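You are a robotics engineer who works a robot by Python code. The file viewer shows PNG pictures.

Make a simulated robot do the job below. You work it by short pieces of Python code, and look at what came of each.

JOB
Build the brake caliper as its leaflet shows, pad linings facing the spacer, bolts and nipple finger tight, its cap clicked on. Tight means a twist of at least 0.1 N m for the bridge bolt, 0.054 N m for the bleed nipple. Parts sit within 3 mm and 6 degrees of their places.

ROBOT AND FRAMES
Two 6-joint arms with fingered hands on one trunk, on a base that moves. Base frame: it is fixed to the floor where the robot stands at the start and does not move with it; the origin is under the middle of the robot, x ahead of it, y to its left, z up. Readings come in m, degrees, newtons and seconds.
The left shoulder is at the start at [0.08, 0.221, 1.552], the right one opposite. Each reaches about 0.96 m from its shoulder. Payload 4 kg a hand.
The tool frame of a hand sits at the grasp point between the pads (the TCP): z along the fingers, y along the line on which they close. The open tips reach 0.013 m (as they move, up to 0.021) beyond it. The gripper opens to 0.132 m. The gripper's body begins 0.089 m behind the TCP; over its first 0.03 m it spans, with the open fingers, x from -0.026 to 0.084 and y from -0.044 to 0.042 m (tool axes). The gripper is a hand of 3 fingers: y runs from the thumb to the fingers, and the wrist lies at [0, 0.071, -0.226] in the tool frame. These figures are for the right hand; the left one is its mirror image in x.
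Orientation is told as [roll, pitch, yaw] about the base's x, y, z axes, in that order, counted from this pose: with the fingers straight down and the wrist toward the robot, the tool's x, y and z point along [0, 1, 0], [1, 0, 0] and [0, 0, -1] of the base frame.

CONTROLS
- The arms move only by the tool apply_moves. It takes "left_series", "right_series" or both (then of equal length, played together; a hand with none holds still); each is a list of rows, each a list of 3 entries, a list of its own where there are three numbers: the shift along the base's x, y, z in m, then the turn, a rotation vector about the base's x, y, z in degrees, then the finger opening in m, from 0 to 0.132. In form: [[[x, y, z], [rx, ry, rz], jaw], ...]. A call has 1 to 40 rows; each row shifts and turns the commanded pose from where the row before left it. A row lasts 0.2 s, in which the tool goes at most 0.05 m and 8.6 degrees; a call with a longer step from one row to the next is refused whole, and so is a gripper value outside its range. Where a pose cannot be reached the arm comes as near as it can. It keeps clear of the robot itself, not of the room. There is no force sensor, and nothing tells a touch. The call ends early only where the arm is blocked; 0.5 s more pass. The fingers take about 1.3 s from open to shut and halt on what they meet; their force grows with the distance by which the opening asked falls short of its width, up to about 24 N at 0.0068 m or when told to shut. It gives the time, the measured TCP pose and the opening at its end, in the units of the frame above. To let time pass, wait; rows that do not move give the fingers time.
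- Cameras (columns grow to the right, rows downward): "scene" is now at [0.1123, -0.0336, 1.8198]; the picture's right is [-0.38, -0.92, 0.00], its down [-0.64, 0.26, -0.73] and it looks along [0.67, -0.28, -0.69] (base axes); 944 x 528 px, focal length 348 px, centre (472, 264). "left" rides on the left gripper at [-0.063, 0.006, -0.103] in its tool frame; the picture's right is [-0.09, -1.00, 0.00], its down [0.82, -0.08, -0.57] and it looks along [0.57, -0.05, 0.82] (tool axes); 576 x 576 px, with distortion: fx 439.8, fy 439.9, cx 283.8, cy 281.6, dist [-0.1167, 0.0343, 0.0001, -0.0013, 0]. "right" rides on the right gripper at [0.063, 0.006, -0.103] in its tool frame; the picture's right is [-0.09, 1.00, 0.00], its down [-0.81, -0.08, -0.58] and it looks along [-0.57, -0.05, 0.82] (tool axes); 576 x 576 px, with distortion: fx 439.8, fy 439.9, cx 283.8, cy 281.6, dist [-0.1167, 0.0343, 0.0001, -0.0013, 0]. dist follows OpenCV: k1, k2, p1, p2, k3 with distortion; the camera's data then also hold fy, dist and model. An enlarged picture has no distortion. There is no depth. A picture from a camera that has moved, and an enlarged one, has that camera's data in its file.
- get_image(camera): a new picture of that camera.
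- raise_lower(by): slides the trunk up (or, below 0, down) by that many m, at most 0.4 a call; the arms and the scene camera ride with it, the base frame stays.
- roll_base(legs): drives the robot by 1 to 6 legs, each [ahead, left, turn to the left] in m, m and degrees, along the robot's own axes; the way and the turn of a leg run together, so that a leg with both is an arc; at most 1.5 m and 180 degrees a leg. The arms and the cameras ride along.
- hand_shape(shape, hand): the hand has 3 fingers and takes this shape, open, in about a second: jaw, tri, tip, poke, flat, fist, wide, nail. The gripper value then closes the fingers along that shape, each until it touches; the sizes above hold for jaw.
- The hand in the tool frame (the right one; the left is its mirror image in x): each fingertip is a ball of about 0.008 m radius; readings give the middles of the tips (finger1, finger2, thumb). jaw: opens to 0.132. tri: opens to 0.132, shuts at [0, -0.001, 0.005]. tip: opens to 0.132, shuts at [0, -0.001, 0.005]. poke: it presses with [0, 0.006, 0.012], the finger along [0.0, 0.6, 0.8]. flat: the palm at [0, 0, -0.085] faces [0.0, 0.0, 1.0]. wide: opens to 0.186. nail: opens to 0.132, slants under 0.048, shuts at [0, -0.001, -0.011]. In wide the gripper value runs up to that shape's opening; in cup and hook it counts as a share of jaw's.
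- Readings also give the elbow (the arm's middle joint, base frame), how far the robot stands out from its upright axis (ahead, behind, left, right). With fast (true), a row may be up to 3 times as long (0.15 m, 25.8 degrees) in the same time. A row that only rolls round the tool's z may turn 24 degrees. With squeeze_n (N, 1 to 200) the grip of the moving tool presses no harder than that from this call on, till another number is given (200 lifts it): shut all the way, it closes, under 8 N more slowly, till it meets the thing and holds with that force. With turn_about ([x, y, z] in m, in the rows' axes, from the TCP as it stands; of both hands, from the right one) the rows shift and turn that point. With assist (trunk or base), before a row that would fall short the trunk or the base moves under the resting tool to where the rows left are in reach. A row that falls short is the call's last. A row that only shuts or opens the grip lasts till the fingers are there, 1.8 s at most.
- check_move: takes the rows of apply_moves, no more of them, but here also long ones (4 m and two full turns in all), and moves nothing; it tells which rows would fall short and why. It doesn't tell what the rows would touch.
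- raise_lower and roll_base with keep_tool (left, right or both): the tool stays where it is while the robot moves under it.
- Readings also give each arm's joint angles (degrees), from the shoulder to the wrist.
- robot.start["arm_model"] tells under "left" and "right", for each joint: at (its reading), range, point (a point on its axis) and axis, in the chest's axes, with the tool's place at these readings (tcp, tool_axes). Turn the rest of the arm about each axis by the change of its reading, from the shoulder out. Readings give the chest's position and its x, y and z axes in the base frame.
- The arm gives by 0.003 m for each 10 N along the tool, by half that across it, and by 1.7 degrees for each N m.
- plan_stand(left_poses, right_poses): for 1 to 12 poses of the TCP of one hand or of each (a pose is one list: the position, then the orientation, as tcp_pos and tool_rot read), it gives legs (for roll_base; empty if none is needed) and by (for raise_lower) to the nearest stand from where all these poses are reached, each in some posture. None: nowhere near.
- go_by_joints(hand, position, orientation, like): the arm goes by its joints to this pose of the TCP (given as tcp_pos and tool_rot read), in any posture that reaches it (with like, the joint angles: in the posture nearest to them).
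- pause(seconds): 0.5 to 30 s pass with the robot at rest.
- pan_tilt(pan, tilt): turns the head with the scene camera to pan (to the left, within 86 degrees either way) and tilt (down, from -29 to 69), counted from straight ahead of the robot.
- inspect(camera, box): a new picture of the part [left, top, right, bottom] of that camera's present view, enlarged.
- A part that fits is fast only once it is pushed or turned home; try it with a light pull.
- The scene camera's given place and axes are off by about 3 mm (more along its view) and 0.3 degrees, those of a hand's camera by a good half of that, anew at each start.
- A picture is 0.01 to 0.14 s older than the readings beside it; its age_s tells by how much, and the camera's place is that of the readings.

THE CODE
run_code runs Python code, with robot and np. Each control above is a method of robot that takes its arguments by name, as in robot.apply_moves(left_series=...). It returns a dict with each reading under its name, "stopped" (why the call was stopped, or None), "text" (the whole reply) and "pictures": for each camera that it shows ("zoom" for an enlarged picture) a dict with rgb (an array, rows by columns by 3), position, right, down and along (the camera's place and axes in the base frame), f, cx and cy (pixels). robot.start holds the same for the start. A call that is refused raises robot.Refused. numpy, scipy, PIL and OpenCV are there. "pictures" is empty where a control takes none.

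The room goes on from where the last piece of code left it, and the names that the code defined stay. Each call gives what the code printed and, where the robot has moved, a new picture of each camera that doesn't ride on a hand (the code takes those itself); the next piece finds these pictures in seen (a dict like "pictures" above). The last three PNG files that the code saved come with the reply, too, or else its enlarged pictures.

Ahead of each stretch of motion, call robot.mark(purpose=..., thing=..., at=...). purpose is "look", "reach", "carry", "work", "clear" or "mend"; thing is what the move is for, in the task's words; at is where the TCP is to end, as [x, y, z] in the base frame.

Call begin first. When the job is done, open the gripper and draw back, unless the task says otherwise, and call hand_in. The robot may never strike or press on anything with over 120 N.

Request:
begin()

```text
The code runs in /workdir/runs/start0.
time: 0.0
left_tcp_pos: [0.7277, 0.2202, 1.0211]
left_tool_rot: [0.1, -28.6, -0.1]
left_opening: 0.1315
left_shape: jaw
left_fingertips: [[-0.0119, 0.0734, 0.0057], [0.0122, 0.0744, 0.0051], [-0.0002, -0.0752, 0.0036]]
left_joint angles: [0.0, 36.7, 0.0, 56.5, 0.0, -104.4, 0.0]
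left_elbow: [0.338, 0.2211, 1.2747]
right_tcp_pos: [0.4805, -0.5939, 0.9835]
right_tool_rot: [-0.1, 0.1, 0.1]
right_opening: 0.1318
right_shape: jaw
right_fingertips: [[0.0128, 0.0743, 0.005], [-0.0113, 0.074, 0.0052], [-0.0003, -0.0761, 0.0036]]
right_joint angles: [38.5, 38.1, 0.0, 46.9, -26.4, -115.5, -43.5]
right_elbow: [0.2834, -0.3841, 1.2801]
trunk travel left (down, up): [-0.804, 0.036]
robot x, y, heading: [0.002, 0.0035, -0.1]
stands out: [0.807, 0.29, 0.291, 0.651]
chest position: [0.0049, -0.0009, 1.5515]
chest axes: [[1.0, 0.0, -0.0033], [0.0, 1.0, 0.001], [0.0033, -0.001, 1.0]]
head pan, tilt: [-22.5, 43.3]
at 0 s; pictures: scene
```

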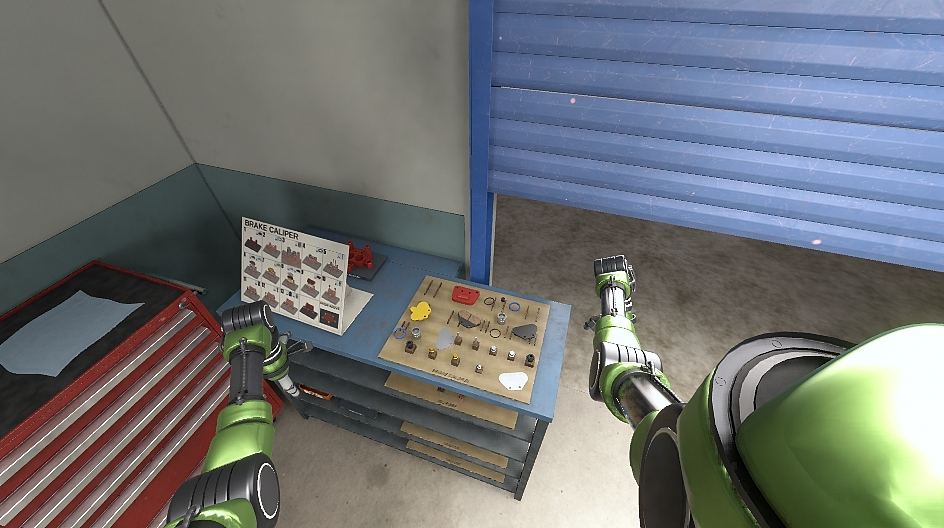

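```python
import numpy as np, cv2
from PIL import Image
print(robot.start.keys())
print(robot.start['arm_model'])
def sv(p,name):
    Image.fromarray(np.asarray(p['rgb']).astype(np.uint8)).save(name)
r=robot.inspect(camera='scene',box=[225,205,385,345])
z=r['pictures']['zoom']; print(z['rgb'].shape, {k:v for k,v in z.items() if k!='rgb'}); sv(z,'z1.png')
r=robot.inspect(camera='scene',box=[370,265,560,410])
z=r['pictures']['zoom']; sv(z,'z2.png')
r=robot.inspect(camera='scene',box=[320,220,420,300])
z=r['pictures']['zoom']; sv(z,'z3.png')
print(r['text'])
```

```text
dict_keys(['stopped', 'text', 'time', 'left_tcp_pos', 'left_tool_rot', 'left_opening', 'left_shape', 'left_fingertips', 'left_joint angles', 'left_elbow', 'right_tcp_pos', 'right_tool_rot', 'right_opening', 'right_shape', 'right_fingertips', 'right_joint angles', 'right_elbow', 'trunk travel left (down, up)', 'robot x, y, heading', 'stands out', 'chest position', 'chest axes', 'head pan, tilt', 'pictures', 'arm_model'])
{'left': {'at': [0.01, 36.75, 0.0, 56.46, 0.0, -104.44, -0.01], 'range': [[-107.0, 107.0], [-66.0, 124.0], [0.0, 0.0], [2.0, 147.0], [-164.0, 164.0], [-115.0, 115.0], [-172.0, 172.0]], 'point': [[0.0746, 0.2226, 0.1038], [0.0749, 0.2225, 0.0002], [0.1425, 0.2224, -0.0898], [0.3306, 0.2222, -0.2768], [0.4421, 0.2222, -0.3082], [0.6742, 0.2222, -0.2944], [0.6608, 0.2221, -0.3631]], 'axis': [[-0.0033, 0.001, 1.0], [0.0001, -1.0, 0.001], [0.0, 0.0, 0.0], [0.0001, -1.0, 0.001], [-0.9982, -0.0002, -0.0593], [0.0001, -1.0, 0.001], [0.1915, 0.001, 0.9815]], 'slides': [False, False, False, False, False, False, False], 'tcp': [0.7216, 0.2219, -0.526], 'tool_axes': [[0.0002, 1.0, -0.0011], [0.875, 0.0004, 0.4842], [0.4842, -0.001, -0.875]]}, 'right': {'at': [38.53, 38.05, 0.0, 46.9, -26.36, -115.54, -43.53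], 'range': [[-107.0, 107.0], [-66.0, 124.0], [0.0, 0.0], [2.0, 147.0], [-164.0, 164.0], [-115.0, 115.0], [-172.0, 172.0]], 'point': [[0.0746, -0.2191, 0.1042], [0.0749, -0.2192, 0.0006], [0.1294, -0.2625, -0.0877], [0.28, -0.3821, -0.2704], [0.3628, -0.448, -0.3175], [0.5441, -0.5923, -0.3372], [0.4994, -0.5925, -0.3911]], 'axis': [[0.0033, -0.001, -1.0], [-0.6229, -0.7823, -0.0012], [0.0, 0.0, 0.0], [-0.6229, -0.7823, -0.0012], [0.7795, -0.6206, -0.0847], [-0.5291, -0.7248, 0.4413], [-0.6386, -0.0025, -0.7695]], 'slides': [False, False, False, False, False, False, False], 'tcp': [0.4746, -0.5929, -0.5632], 'tool_axes': [[-0.0014, 1.0, -0.0021], [1.0, 0.0014, 0.0055], [0.0055, -0.0021, -1.0]]}}
(528, 944, 3) {'position': array([ 0.1123, -0.0336,  1.8198]), 'right': array([-3.830e-01, -9.238e-01,  3.000e-04]), 'down': array([-0.6361,  0.2635, -0.7252]), 'along': array([ 0.6699, -0.2779, -0.6885]), 'f': 1311.8, 'cx': 1101.8, 'cy': 222.5, 'age_s': 0.026}
6.60 times; it has an f, cx and cy of its own
at 0 s; pictures: z1.png, z2.png, z3.png
```

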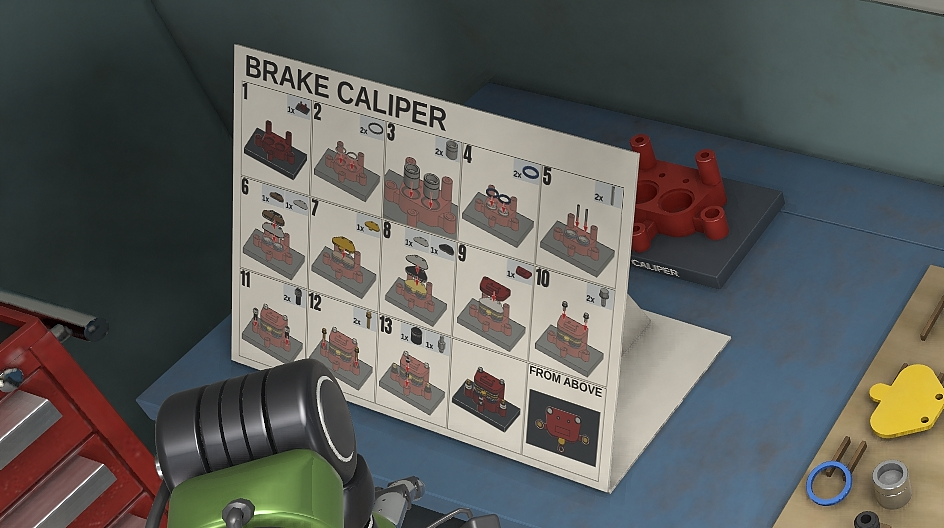

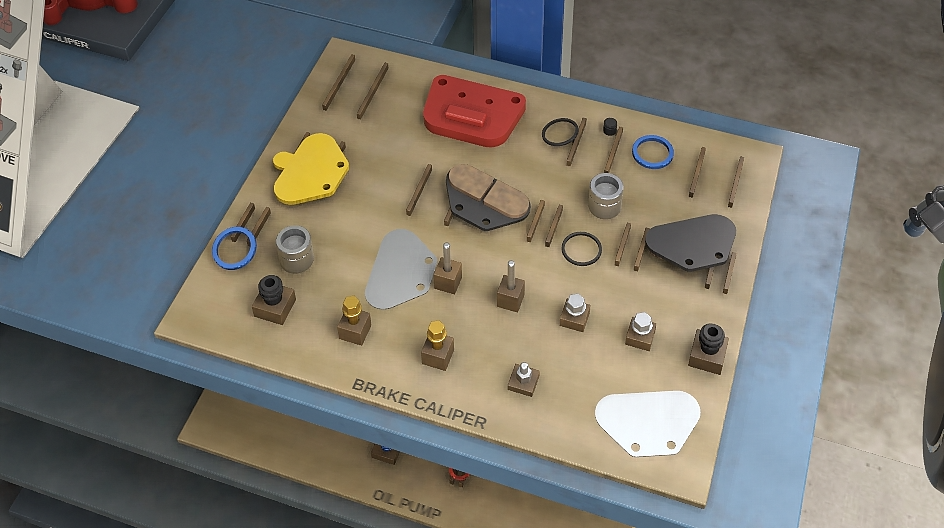

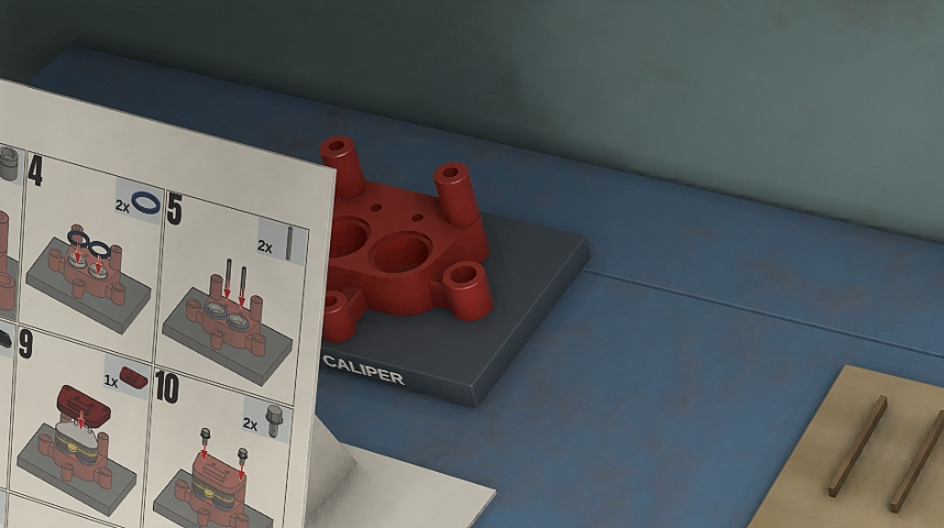

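```python
def zoom(cam,box):
    return robot.inspect(camera=cam,box=box)['pictures']['zoom']
z=zoom('scene',[238,222,300,272]); sv(z,'z1.png')
z=zoom('scene',[290,232,352,282]); sv(z,'z2.png')
z=zoom('scene',[238,252,300,312]); sv(z,'z3.png')
```

```text
at 0 s; pictures: z1.png, z2.png, z3.png
```

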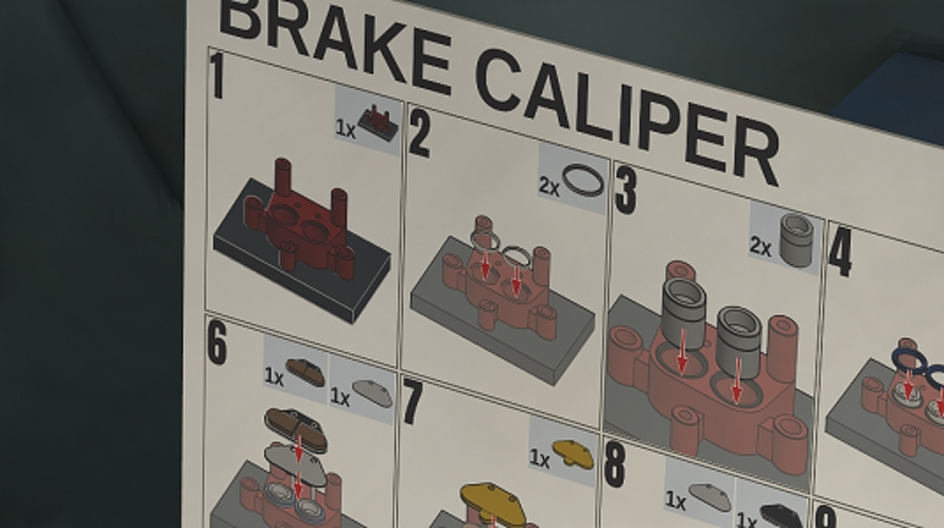

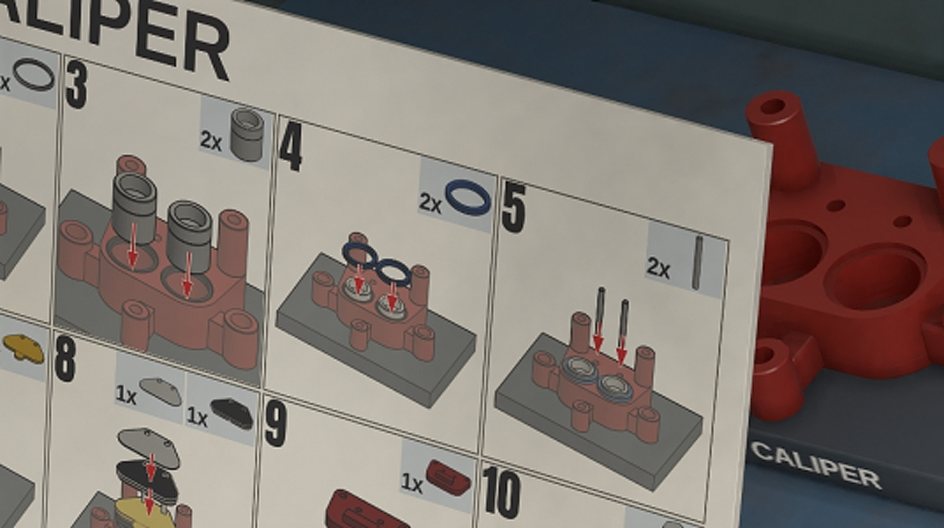

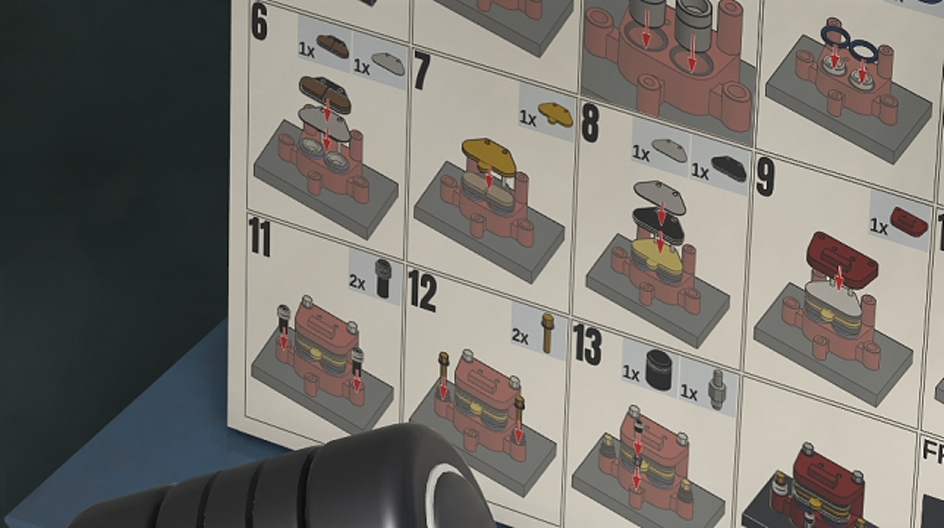

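```python
z=zoom('scene',[275,262,345,302]); sv(z,'z1.png')
z=zoom('scene',[240,280,310,320]); sv(z,'z2.png')
z=zoom('scene',[280,290,350,335]); sv(z,'z3.png')
```

```text
at 0 s; pictures: z1.png, z2.png, z3.png
```

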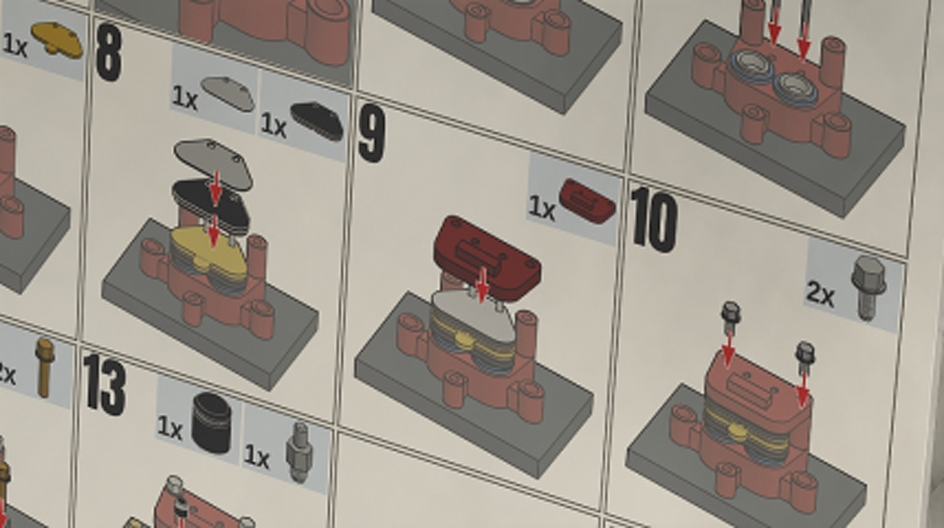

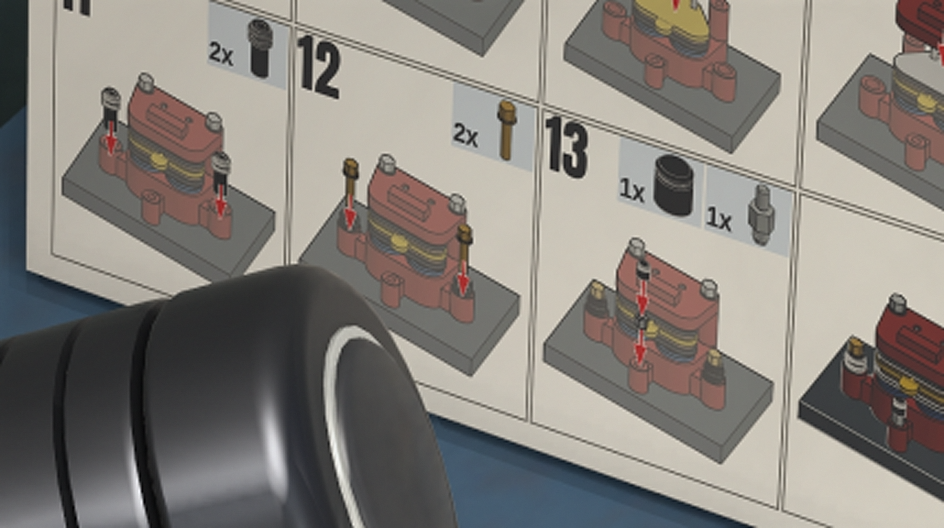

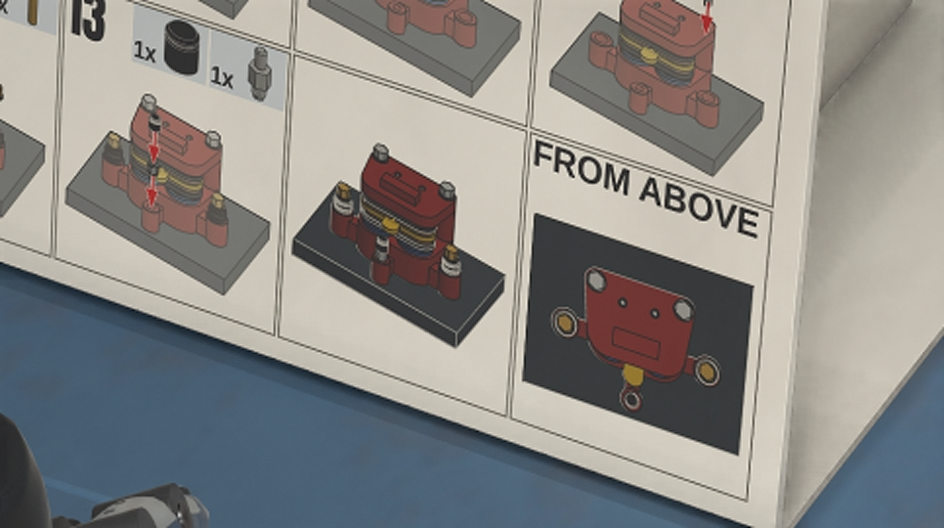

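```python
z=zoom('scene',[385,272,475,342]); sv(z,'z1.png')
z=zoom('scene',[455,280,555,345]); sv(z,'z2.png')
z=zoom('scene',[400,330,545,400]); sv(z,'z3.png')
```

```text
at 0 s; pictures: z1.png, z2.png, z3.png
```

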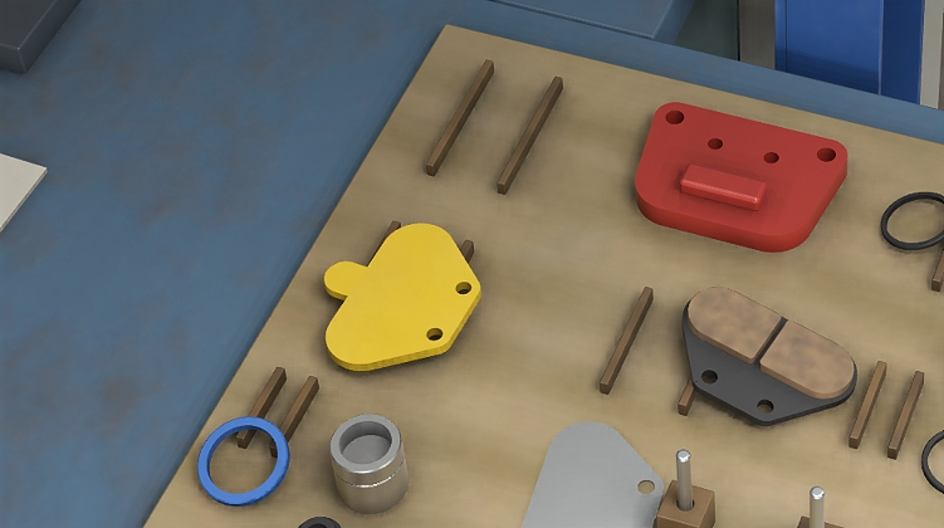

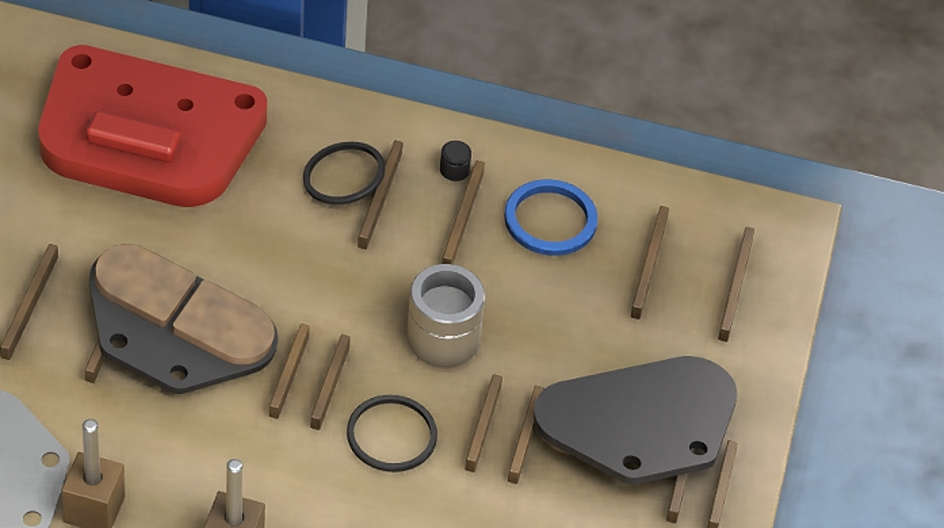

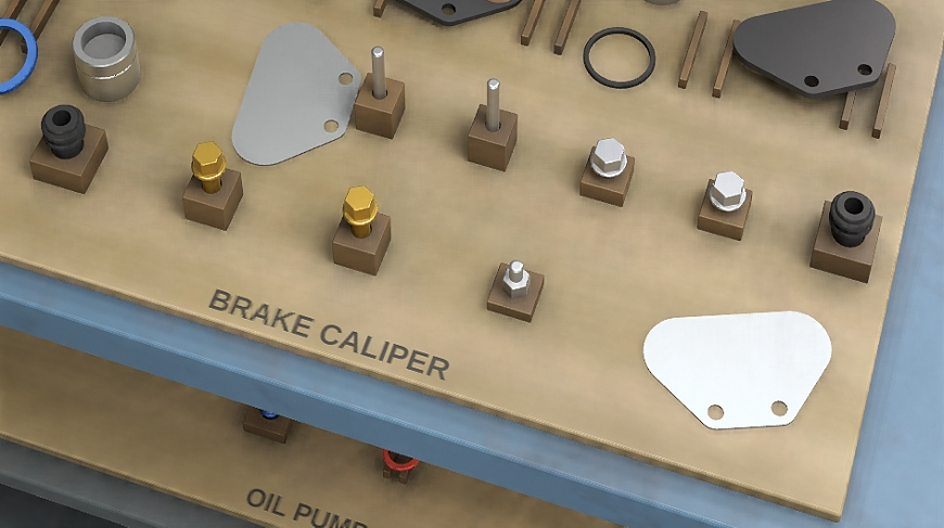

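```python
L=robot.get_image(camera='left')['pictures']['left']; sv(L,'l.png')
R=robot.get_image(camera='right')['pictures']['right']; sv(R,'r.png')
print({k:v for k,v in L.items() if k!='rgb'})
print({k:v for k,v in R.items() if k!='rgb'})
print({k:v for k,v in robot.start['pictures']['scene'].items() if k!='rgb'})
```

```text
{'position': array([0.6845, 0.1571, 1.113 ]), 'right': array([-0.8743, -0.0925, -0.4765]), 'down': array([-0.3418,  0.8141,  0.4694]), 'along': array([ 0.3446,  0.5732, -0.7434]), 'f': 439.8, 'cx': 283.8, 'cy': 281.6, 'fy': 439.9, 'dist': array([-1.167e-01,  3.430e-02,  1.000e-04, -1.300e-03,  0.000e+00]), 'model': 'radial', 'age_s': 0.042}
{'position': array([ 0.4868, -0.5316,  1.0856]), 'right': array([ 0.9958, -0.0912, -0.0028]), 'down': array([-0.073 , -0.8149,  0.575 ]), 'along': array([-0.0547, -0.5724, -0.8181]), 'f': 439.8, 'cx': 283.8, 'cy': 281.6, 'fy': 439.9, 'dist': array([-1.167e-01,  3.430e-02,  1.000e-04, -1.300e-03,  0.000e+00]), 'model': 'radial', 'age_s': 0.021}
{'position': array([ 0.1123, -0.0336,  1.8198]), 'right': array([-3.830e-01, -9.238e-01,  3.000e-04]), 'down': array([-0.6361,  0.2635, -0.7252]), 'along': array([ 0.6699, -0.2779, -0.6885]), 'f': 347.8, 'cx': 472.0, 'cy': 264.0, 'age_s': 0.026}
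at 0 s; pictures: l.png, r.png
```

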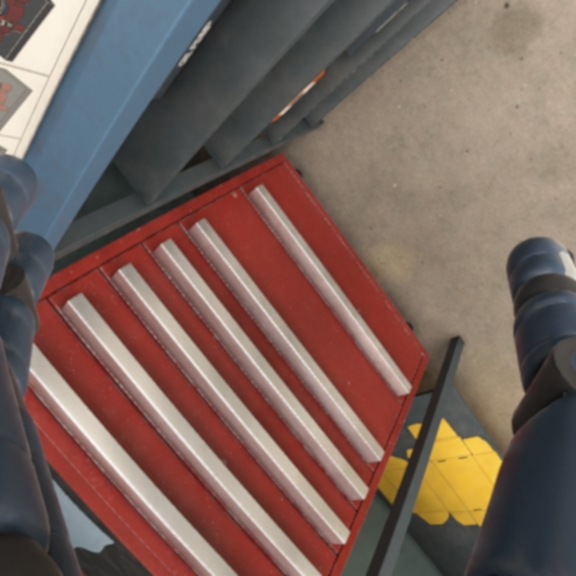

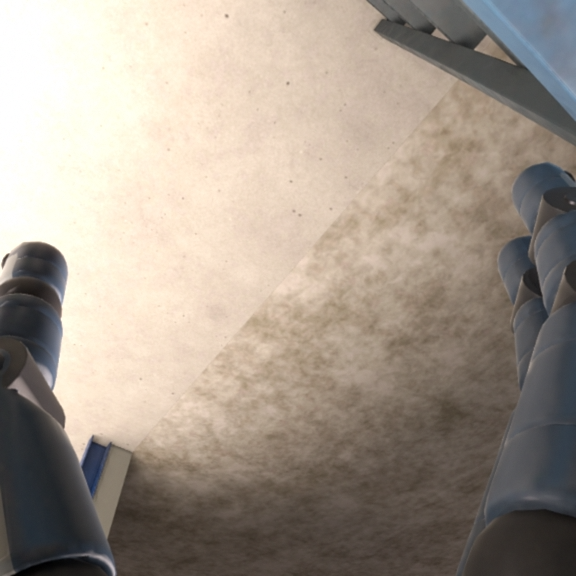

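```python
from scipy.spatial.transform import Rotation as Rot
def ray(p,u,v):
    fx=p['f']; fy=p.get('fy',fx)
    if 'dist' in p and p['dist'] is not None:
        K=np.array([[fx,0,p['cx']],[0,fy,p['cy']],[0,0,1.]])
        x,y=cv2.undistortPointsIter(np.array([[[u,v]]],float),K,np.array(p['dist'],float),None,None,(3,50,1e-9))[0,0]
    else:
        x=(u-p['cx'])/fx; y=(v-p['cy'])/fy
    d=x*np.array(p['right'])+y*np.array(p['down'])+np.array(p['along'])
    return np.array(p['position'],float), d/np.linalg.norm(d)
def onz(p,u,v,z):
    o,d=ray(p,u,v); return o+d*(z-o[2])/d[2]
def proj(p,X):
    X=np.atleast_2d(np.array(X,float))-np.array(p['position'])
    M=np.array([p['right'],p['down'],p['along']]).T
    c=np.linalg.solve(M,X.T).T
    x=c[:,0]/c[:,2]; y=c[:,1]/c[:,2]
    if 'dist' in p and p['dist'] is not None:
        k1,k2,p1,p2,k3=p['dist']; r2=x*x+y*y; f=1+k1*r2+k2*r2*r2+k3*r2**3
        x,y=x*f+2*p1*x*y+p2*(r2+2*x*x), y*f+p1*(r2+2*y*y)+2*p2*x*y
    o=np.stack([p['f']*x+p['cx'],p.get('fy',p['f'])*y+p['cy']],1)
    return o[0] if len(o)==1 else o
def tri(obs):
    A=np.zeros((3,3));b=np.zeros(3); rs=[]
    for p,u,v in obs:
        o,d=ray(p,u,v); M=np.eye(3)-np.outer(d,d); A+=M;b+=M@o; rs.append((o,d))
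    X=np.linalg.solve(A,b)
    return X,[np.linalg.norm(np.cross(X-o,d)) for o,d in rs]
S0=robot.start['pictures']['scene']
np.set_printoptions(precision=4,suppress=True,linewidth=150)
for z in [0.7,0.75,0.8,0.85,0.9]:
    print(z,'scene edge',onz(S0,553,418,z),onz(S0,330,350,z),'| R',onz(R,466,0,z),onz(R,575,128,z),'| L',onz(L,215,0,z),onz(L,45,222,z))
print('foot',onz(S0,518,499,0),onz(R,378,30,0))
z=zoom('scene',[480,370,600,510]); sv(z,'z1.png'); Zc=z
z=zoom('right',[380,0,576,196]); sv(z,'z2.png'); Zr=z
z=zoom('left',[0,0,240,240]); sv(z,'z3.png'); Zl=z
```

```text
0.7 scene edge [ 0.444  -0.4511  0.7   ] [0.9754 0.1785 0.7   ] | R [ 0.6257 -0.5493  0.7   ] [ 0.7391 -0.6559  0.7   ] | L [0.9865 0.1744 0.7   ] [1.3581 0.5467 0.7   ]
0.75 scene edge [ 0.4292 -0.4324  0.75  ] [0.9369 0.1691 0.75  ] | R [ 0.6077 -0.547   0.75  ] [ 0.7064 -0.6398  0.75  ] | L [0.95   0.1723 0.75  ] [1.2766 0.4995 0.75  ]
0.8 scene edge [ 0.4144 -0.4138  0.8   ] [0.8983 0.1596 0.8   ] | R [ 0.5897 -0.5447  0.8   ] [ 0.6736 -0.6236  0.8   ] | L [0.9134 0.1702 0.8   ] [1.195  0.4523 0.8   ]
0.85 scene edge [ 0.3996 -0.3952  0.85  ] [0.8598 0.1501 0.85  ] | R [ 0.5717 -0.5424  0.85  ] [ 0.6409 -0.6075  0.85  ] | L [0.8768 0.1681 0.85  ] [1.1135 0.4052 0.85  ]
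0.9 scene edge [ 0.3848 -0.3765  0.9   ] [0.8213 0.1406 0.9   ] | R [ 0.5536 -0.5401  0.9   ] [ 0.6082 -0.5914  0.9   ] | L [0.8403 0.166  0.9   ] [1.0319 0.358  0.9   ]
foot [ 0.4048 -0.3765  0.    ] [ 0.685  -0.6306  0.    ]
at 0 s; pictures: z1.png, z2.png, z3.png
```

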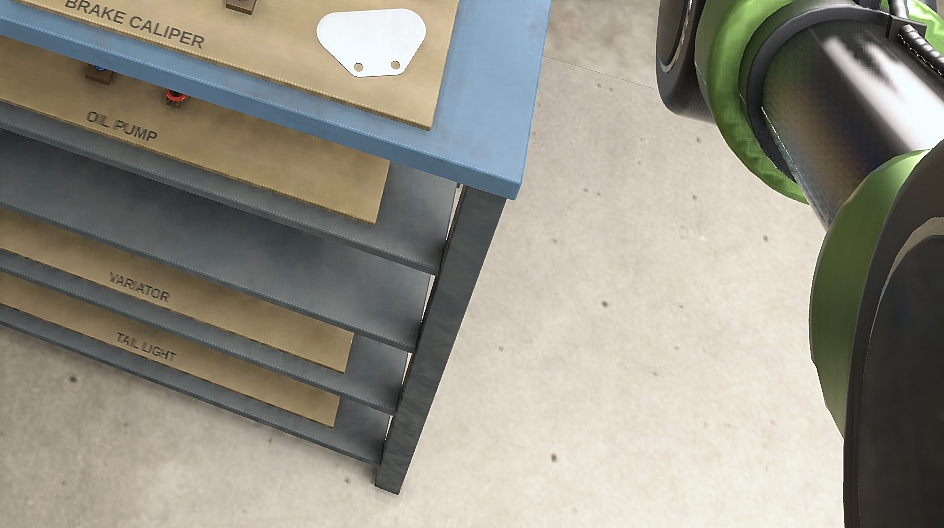

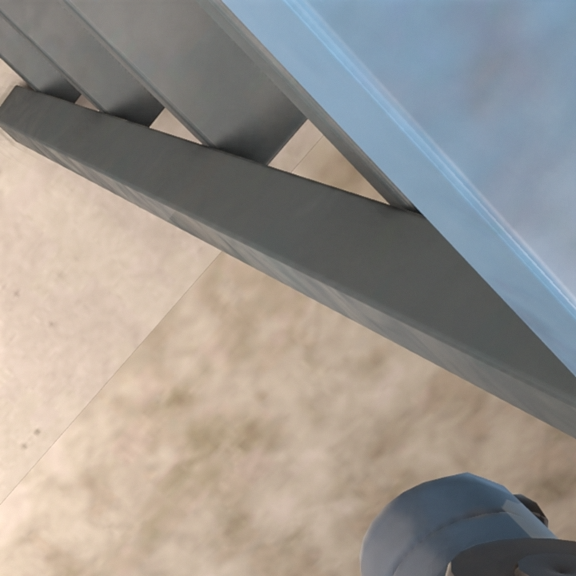

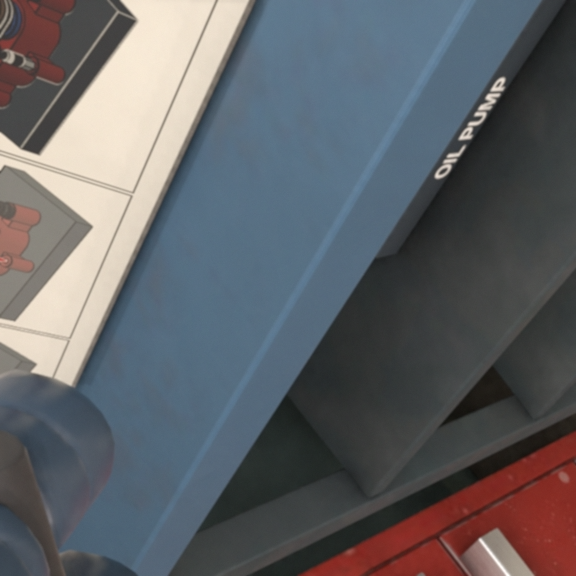

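```python
for z in [0.80,0.82,0.84,0.86,0.88]:
    c=onz(Zc,521,183,z); c2=onz(Zc,0,22,z); c3=onz(Zc,550,0,z)
    a=onz(Zl,467,0,z); b=onz(Zl,135,576,z)
    e=onz(Zr,290,0,z); f=onz(Zr,576,310,z)
    d=(b-a)/np.linalg.norm(b-a); d2=(f-e)/np.linalg.norm(f-e)
    print(z,c,'front dir',np.degrees(np.arctan2(d[1],d[0])),np.degrees(np.arctan2(*(c2-c)[1::-1])),'off',np.cross(d,c-a)[2],'side',np.degrees(np.arctan2(d2[1],d2[0])),np.degrees(np.arctan2(*(c3-c)[1::-1])),np.cross(d2,c-e)[2])
ZM=zoom('scene',[370,265,560,410]); ZB=zoom('scene',[320,220,420,300]); ZLf=zoom('scene',[225,205,385,345])
```

```text
0.8 [ 0.4131 -0.413   0.8   ] front dir 49.71568626739209 49.62071124821527 off 0.022324422083882522 side -40.78266098157482 -40.73216232324258 -0.022355674567579947
0.82 [ 0.4072 -0.4055  0.82  ] front dir 49.715686267392094 49.62071124821528 off 0.0198845195214038 side -40.782660981574885 -40.73216232324253 -0.016091148309639924
0.84 [ 0.4013 -0.3981  0.84  ] front dir 49.715686267392094 49.62071124821528 off 0.017444616958924575 side -40.78266098157484 -40.73216232324256 -0.009826622051699194
0.86 [ 0.3954 -0.3907  0.86  ] front dir 49.71568626739211 49.62071124821528 off 0.015004714396445629 side -40.782660981574814 -40.732162323242584 -0.0035620957937586434
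0.88 [ 0.3895 -0.3832  0.88  ] front dir 49.715686267392115 49.62071124821527 off 0.012564811833966683 side -40.78266098157483 -40.73216232324258 0.0027024304641817404
at 0 s; pictures: 019_zoom.png, 020_zoom.png, 021_zoom.png
```

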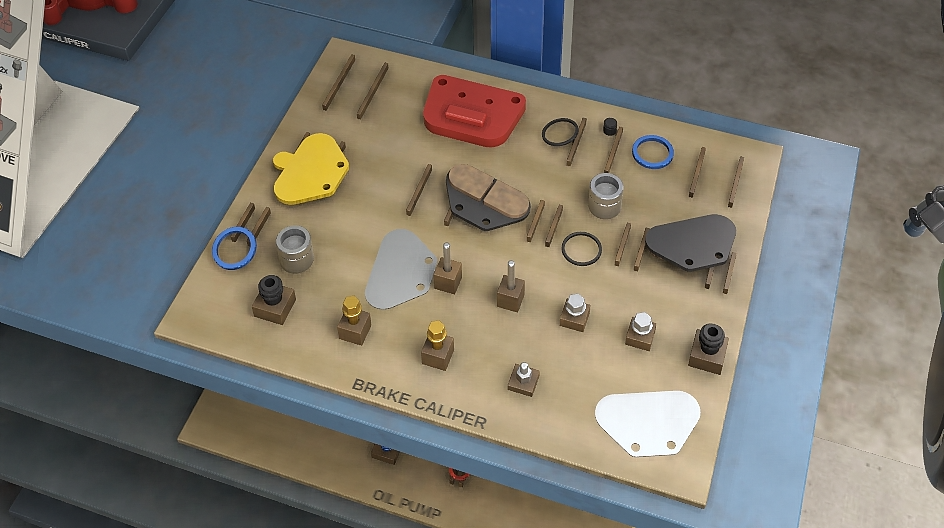

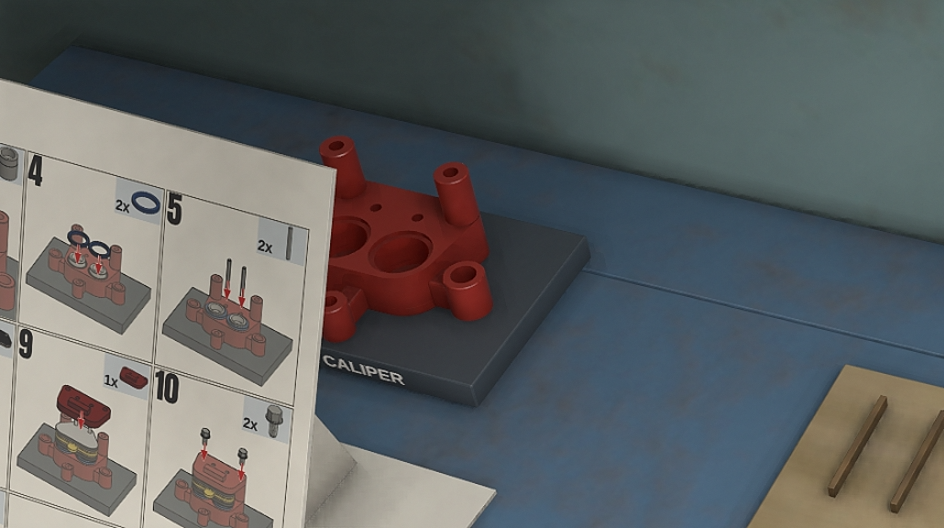

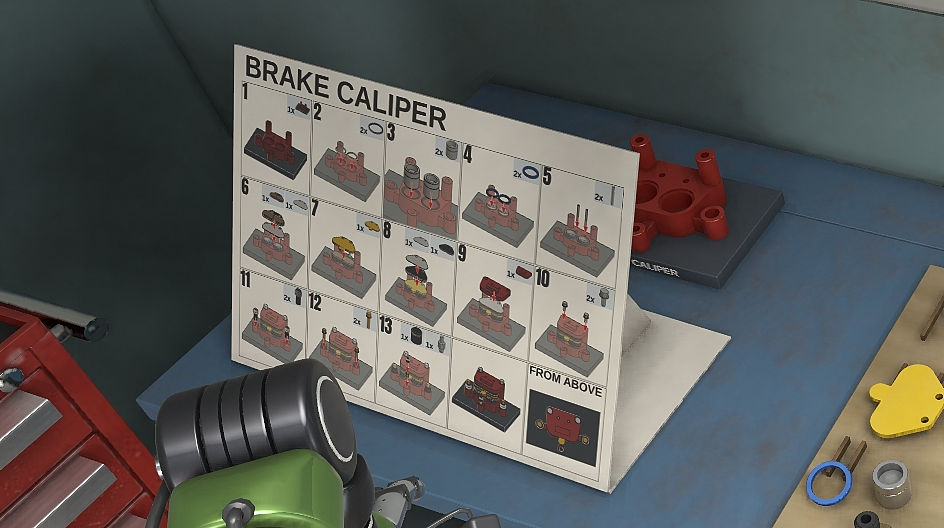

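```python
zt=0.872
th=np.radians(-40.5); N=np.array([np.cos(th),np.sin(th),0]); U=np.array([-np.sin(th),np.cos(th),0])
C0=onz(Zc,521,183,zt); print('corner',C0)
def bn(X): return np.array([(X-C0)@N,(X-C0)@U,X[2]])
pts={'mat_fl':(154,334),'mat_fr':(707,502),'mat_br':(782,146),'mat_bl':(333,38),'bench_br':(858,149),'seal1':(560,132),'seal2':(581,248),'boot1':(234,247),'boot2':(653,151),'pist1':(296,258),'pist2':(605,205),'bridge':(474,112),'cap':(610,128),'spacer':(312,170),'pad1':(488,198),'pad2':(692,241),'shim1':(400,270),'shim2':(648,422),'nip':(523,385)}
for k,(u,v) in pts.items():
    X=onz(ZM,u,v,zt+0.006); print(k,X,bn(X))
for k,(u,v,h) in {'leaf_br':(610,492,0),'leaf_bl':(231,362,0),'leaf_back':(731,337,0),'benchfl':(135,400,0),'benchbl':(492,82,0)}.items():
    X=onz(ZLf,u,v,zt+h); print(k,X,bn(X))
for k,(u,v,h) in {'base_fr':(476,406,0),'base_br':(590,256,0),'bore':(400,251,0.05),'post':(452,171,0.09),'post2':(337,145,0.09)}.items():
    X=onz(ZB,u,v,zt+h); print(k,X,bn(X))
for h in [0.15,0.18,0.2,0.22,0.25]:
    X=onz(ZLf,640,154,zt+h); print('leaf top',h,bn(X),bn(onz(ZLf,235,44,zt+h)))
print('robot',bn(np.array([0,0,0.])))
zz=zoom('scene',[280,290,350,335])
print(tri([(zz,275,333),(Zl,132,192)]), tri([(zz,457,348),(Zl,136,19)]))
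```

```text
corner [ 0.3919 -0.3862  0.872 ]
mat_fl [0.7576 0.0122 0.878 ] [0.0194 0.5404 0.878 ]
mat_fr [ 0.4519 -0.3471  0.878 ] [0.0202 0.0687 0.878 ]
mat_br [ 0.7313 -0.5863  0.878 ] [0.388  0.0683 0.878 ]
mat_bl [ 1.0361 -0.2309  0.878 ] [0.389  0.5365 0.878 ]
bench_br [ 0.7002 -0.6516  0.878 ] [ 0.4068 -0.0016  0.878 ]
seal1 [ 0.8289 -0.3966  0.878 ] [0.339  0.2759 0.878 ]
seal2 [ 0.6986 -0.3577  0.878 ] [0.2147 0.2209 0.878 ]
boot1 [ 0.8183 -0.0716  0.878 ] [0.1199 0.5162 0.878 ]
boot2 [ 0.7732 -0.4689  0.878 ] [0.3437 0.1847 0.878 ]
pist1 [ 0.7857 -0.1196  0.878 ] [0.1263 0.4586 0.878 ]
pist2 [ 0.7332 -0.3984  0.878 ] [0.2674 0.2124 0.878 ]
bridge [ 0.8847 -0.329   0.878 ] [0.3376 0.3636 0.878 ]
cap [ 0.8149 -0.4437  0.878 ] [0.359 0.231 0.878]
spacer [ 0.8758 -0.1609  0.878 ] [0.2217 0.4857 0.878 ]
pad1 [ 0.7818 -0.3019  0.878 ] [0.2418 0.3174 0.878 ]
pad2 [ 0.6673 -0.4529  0.878 ] [0.2528 0.1282 0.878 ]
shim1 [ 0.7385 -0.2006  0.878 ] [0.1431 0.3663 0.878 ]
shim2 [ 0.5272 -0.3358  0.878 ] [0.0702 0.1262 0.878 ]
nip [ 0.5951 -0.2565  0.878 ] [0.0704 0.2306 0.878 ]
leaf_br [0.8849 0.1051 0.872 ] [0.0559 0.6938 0.872 ]
leaf_bl [1.1723 0.4161 0.872 ] [0.0724 1.1169 0.872 ]
leaf_back [ 1.0232 -0.0258  0.872 ] [0.246  0.6841 0.872 ]
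benchfl [1.1556 0.4947 0.872 ] [0.0086 1.1658 0.872 ]
benchbl [1.5334 0.1577 0.872 ] [0.5148 1.155  0.872 ]
base_fr [ 1.092  -0.0275  0.872 ] [0.2994 0.7275 0.872 ]
base_br [ 1.1921 -0.1153  0.872 ] [0.4325 0.7257 0.872 ]
bore [ 1.1814 -0.0104  0.922 ] [0.3563 0.7985 0.922 ]
post [ 1.1912 -0.0503  0.962 ] [0.3896 0.7746 0.962 ]
post2 [1.2402 0.0073 0.962 ] [0.3895 0.8501 0.962 ]
leaf top 0.15 [0.3129 0.785  1.022 ] [0.3359 1.2781 1.022 ]
leaf top 0.18 [0.2845 0.7588 1.052 ] [0.3067 1.2333 1.052 ]
leaf top 0.2 [0.2656 0.7412 1.072 ] [0.2872 1.2034 1.072 ]
leaf top 0.22 [0.2467 0.7237 1.092 ] [0.2677 1.1736 1.092 ]
leaf top 0.25 [0.2183 0.6975 1.122 ] [0.2384 1.1288 1.122 ]
robot [-0.5488  0.0392  0.    ]
(array([0.9836, 0.2234, 0.9024]), [np.float64(0.00021238520344510537), np.float64(0.00021238520344519824)]) (array([0.9461, 0.1746, 0.9168]), [np.float64(0.0010792823948629986), np.float64(0.0010792823948629334)])
at 0 s; pictures: 022_zoom.png
```

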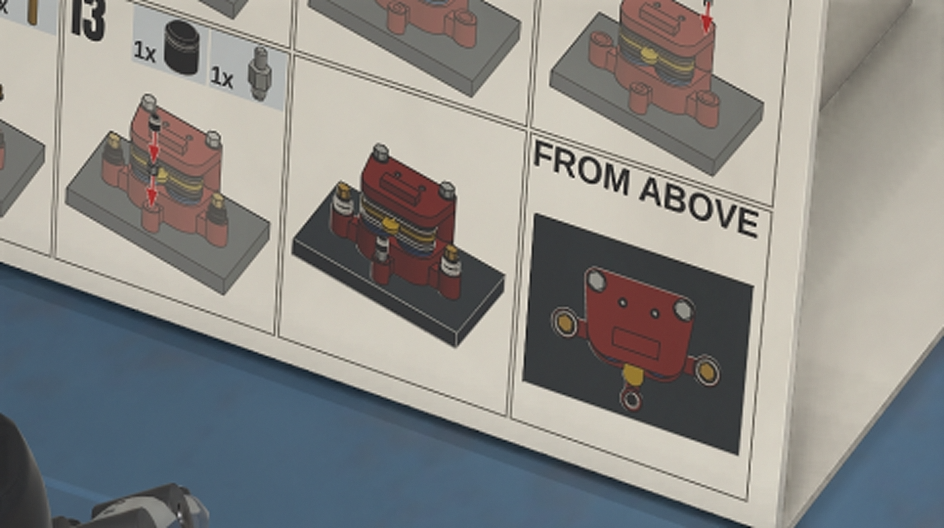

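```python
AM=robot.start['arm_model']
IDX=[0,1,3,4,5,6]
def fk(hand,q,pts=False):
    m=AM[hand]; Rm=np.eye(3); t=np.zeros(3); P=[]
    for i in range(7):
        p=np.array(m['point'][i]); P.append(Rm@p+t)
        if i==2: continue
        a=np.array(m['axis'][i]); a=a/np.linalg.norm(a)
        Ri=Rot.from_rotvec(a*np.radians(q[i]-m['at'][i])).as_matrix()
        t=Rm@(p-Ri@p)+t; Rm=Rm@Ri
    tcp=Rm@np.array(m['tcp'])+t; A=Rm@np.array(m['tool_axes']).T
    return (tcp,A,P) if pts else (tcp,A)
for h in ['left','right']:
    tcp,A,P=fk(h,[0]*7,True); print(h,tcp,A,np.array(P),sep='\n')
R0=np.array([[0,1,0],[1,0,0],[0,0,-1.]]).T
def rpy2R(rpy): return Rot.from_euler('xyz',rpy,degrees=True).as_matrix()@R0
def R2rpy(Rm): return Rot.from_matrix(Rm@R0.T).as_euler('xyz',degrees=True)
def W(n,u,z): return np.array([C0[0],C0[1],0])+n*N+u*U+np.array([0,0,z])
for hand in ['left','right']:
  for yaw in [-40,50,140,-130]:
    poses=[[list(W(0.35,0.81,0.93)),[0,0,yaw]],[list(W(0.34,0.2,0.89)),[0,0,yaw]],[list(W(0.07,0.13,0.89)),[0,0,yaw]]]
    try:
        r=robot.plan_stand(**{hand+'_poses':[[float(a) for a in p[0]]+p[1] for p in poses]})
        print(hand,yaw,r['text'])
    except Exception as e: print(hand,yaw,'ERR',e)
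```

```text
left
[ 0.1688  0.2214 -0.9347]
[[ 0.0002  0.7639  0.6453]
 [ 1.      0.0006 -0.0009]
 [-0.001   0.6453 -0.7639]]
[[ 0.0746  0.2226  0.1038]
 [ 0.0749  0.2225  0.0002]
 [ 0.0752  0.2224 -0.1124]
 [ 0.114   0.2221 -0.3747]
 [ 0.0765  0.222  -0.4843]
 [ 0.0772  0.2217 -0.7168]
 [ 0.0775  0.2216 -0.7868]]
right
[ 0.169  -0.2203 -0.9343]
[[-0.      0.7638  0.6455]
 [ 1.      0.0008 -0.0009]
 [-0.0012  0.6455 -0.7638]]
[[ 0.0746 -0.2191  0.1042]
 [ 0.0749 -0.2192  0.0006]
 [ 0.0753 -0.2194 -0.1118]
 [ 0.1142 -0.2196 -0.3742]
 [ 0.0766 -0.2198 -0.4838]
 [ 0.0774 -0.22   -0.7163]
 [ 0.0777 -0.2201 -0.7864]]
left -40 legs: None
by: None
left 50 legs: None
by: None
left 140 legs: [[0.375, 0.075, 0.0], [0.0, 0.0, -60.0]]
by: -0.3
left -130 legs: None
by: None
right -40 legs: None
by: None
right 50 legs: [[0.6, 0.375, 0.0], [0.0, 0.0, -15.0]]
by: -0.1
right 140 legs: [[0.45, 0.225, 0.0]]
by: -0.3
right -130 legs: None
by: None
at 0 s; pictures: scene
```

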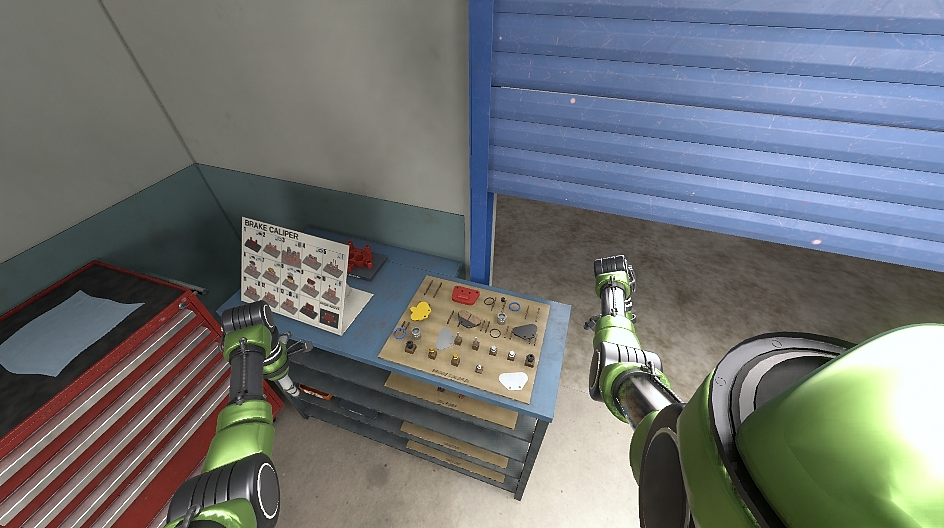

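```python
robot.mark(purpose='look',thing='free floor between the base and the bench',at=[0.4805,-0.5939,0.9835])
r=robot.pan_tilt(pan=0,tilt=66)
print(r['text'])
S1=robot.get_image(camera='scene')['pictures']['scene']
print({k:v for k,v in S1.items() if k!='rgb'})
```

```text
time: 1.3
left_tcp_pos: [0.7273, 0.2198, 1.0212]
left_tool_rot: [0.1, -28.6, 0.0]
left_opening: 0.1315
left_shape: jaw
left_fingertips: [[-0.0119, 0.0734, 0.0057], [0.0122, 0.0744, 0.0051], [-0.0002, -0.0752, 0.0036]]
left_joint angles: [0.0, 36.7, 0.0, 56.6, -0.1, -104.6, 0.0]
left_elbow: [0.338, 0.2211, 1.2747]
right_tcp_pos: [0.4805, -0.5936, 0.9833]
right_tool_rot: [0.0, 0.1, 0.1]
right_opening: 0.1318
right_shape: jaw
right_fingertips: [[0.0128, 0.0743, 0.005], [-0.0113, 0.074, 0.0052], [-0.0003, -0.0761, 0.0036]]
right_joint angles: [38.5, 38.1, 0.0, 46.7, -26.3, -115.5, -43.5]
right_elbow: [0.2844, -0.3842, 1.2804]
trunk travel left (down, up): [-0.804, 0.036]
robot x, y, heading: [0.002, 0.0035, -0.1]
stands out: [0.807, 0.29, 0.291, 0.651]
chest position: [0.0049, -0.001, 1.5515]
chest axes: [[1.0, 0.0, -0.0033], [0.0, 1.0, 0.0011], [0.0033, -0.0011, 1.0]]
head pan, tilt: [0.0, 66.1]
{'position': array([ 0.0952, -0.002 ,  1.7913]), 'right': array([ 0.0001, -1.    , -0.0011]), 'down': array([-0.9154,  0.0004, -0.4025]), 'along': array([ 0.4025,  0.001 , -0.9154]), 'f': 347.8, 'cx': 472.0, 'cy': 264.0, 'age_s': 0.019}
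at 1 s; pictures: scene
```

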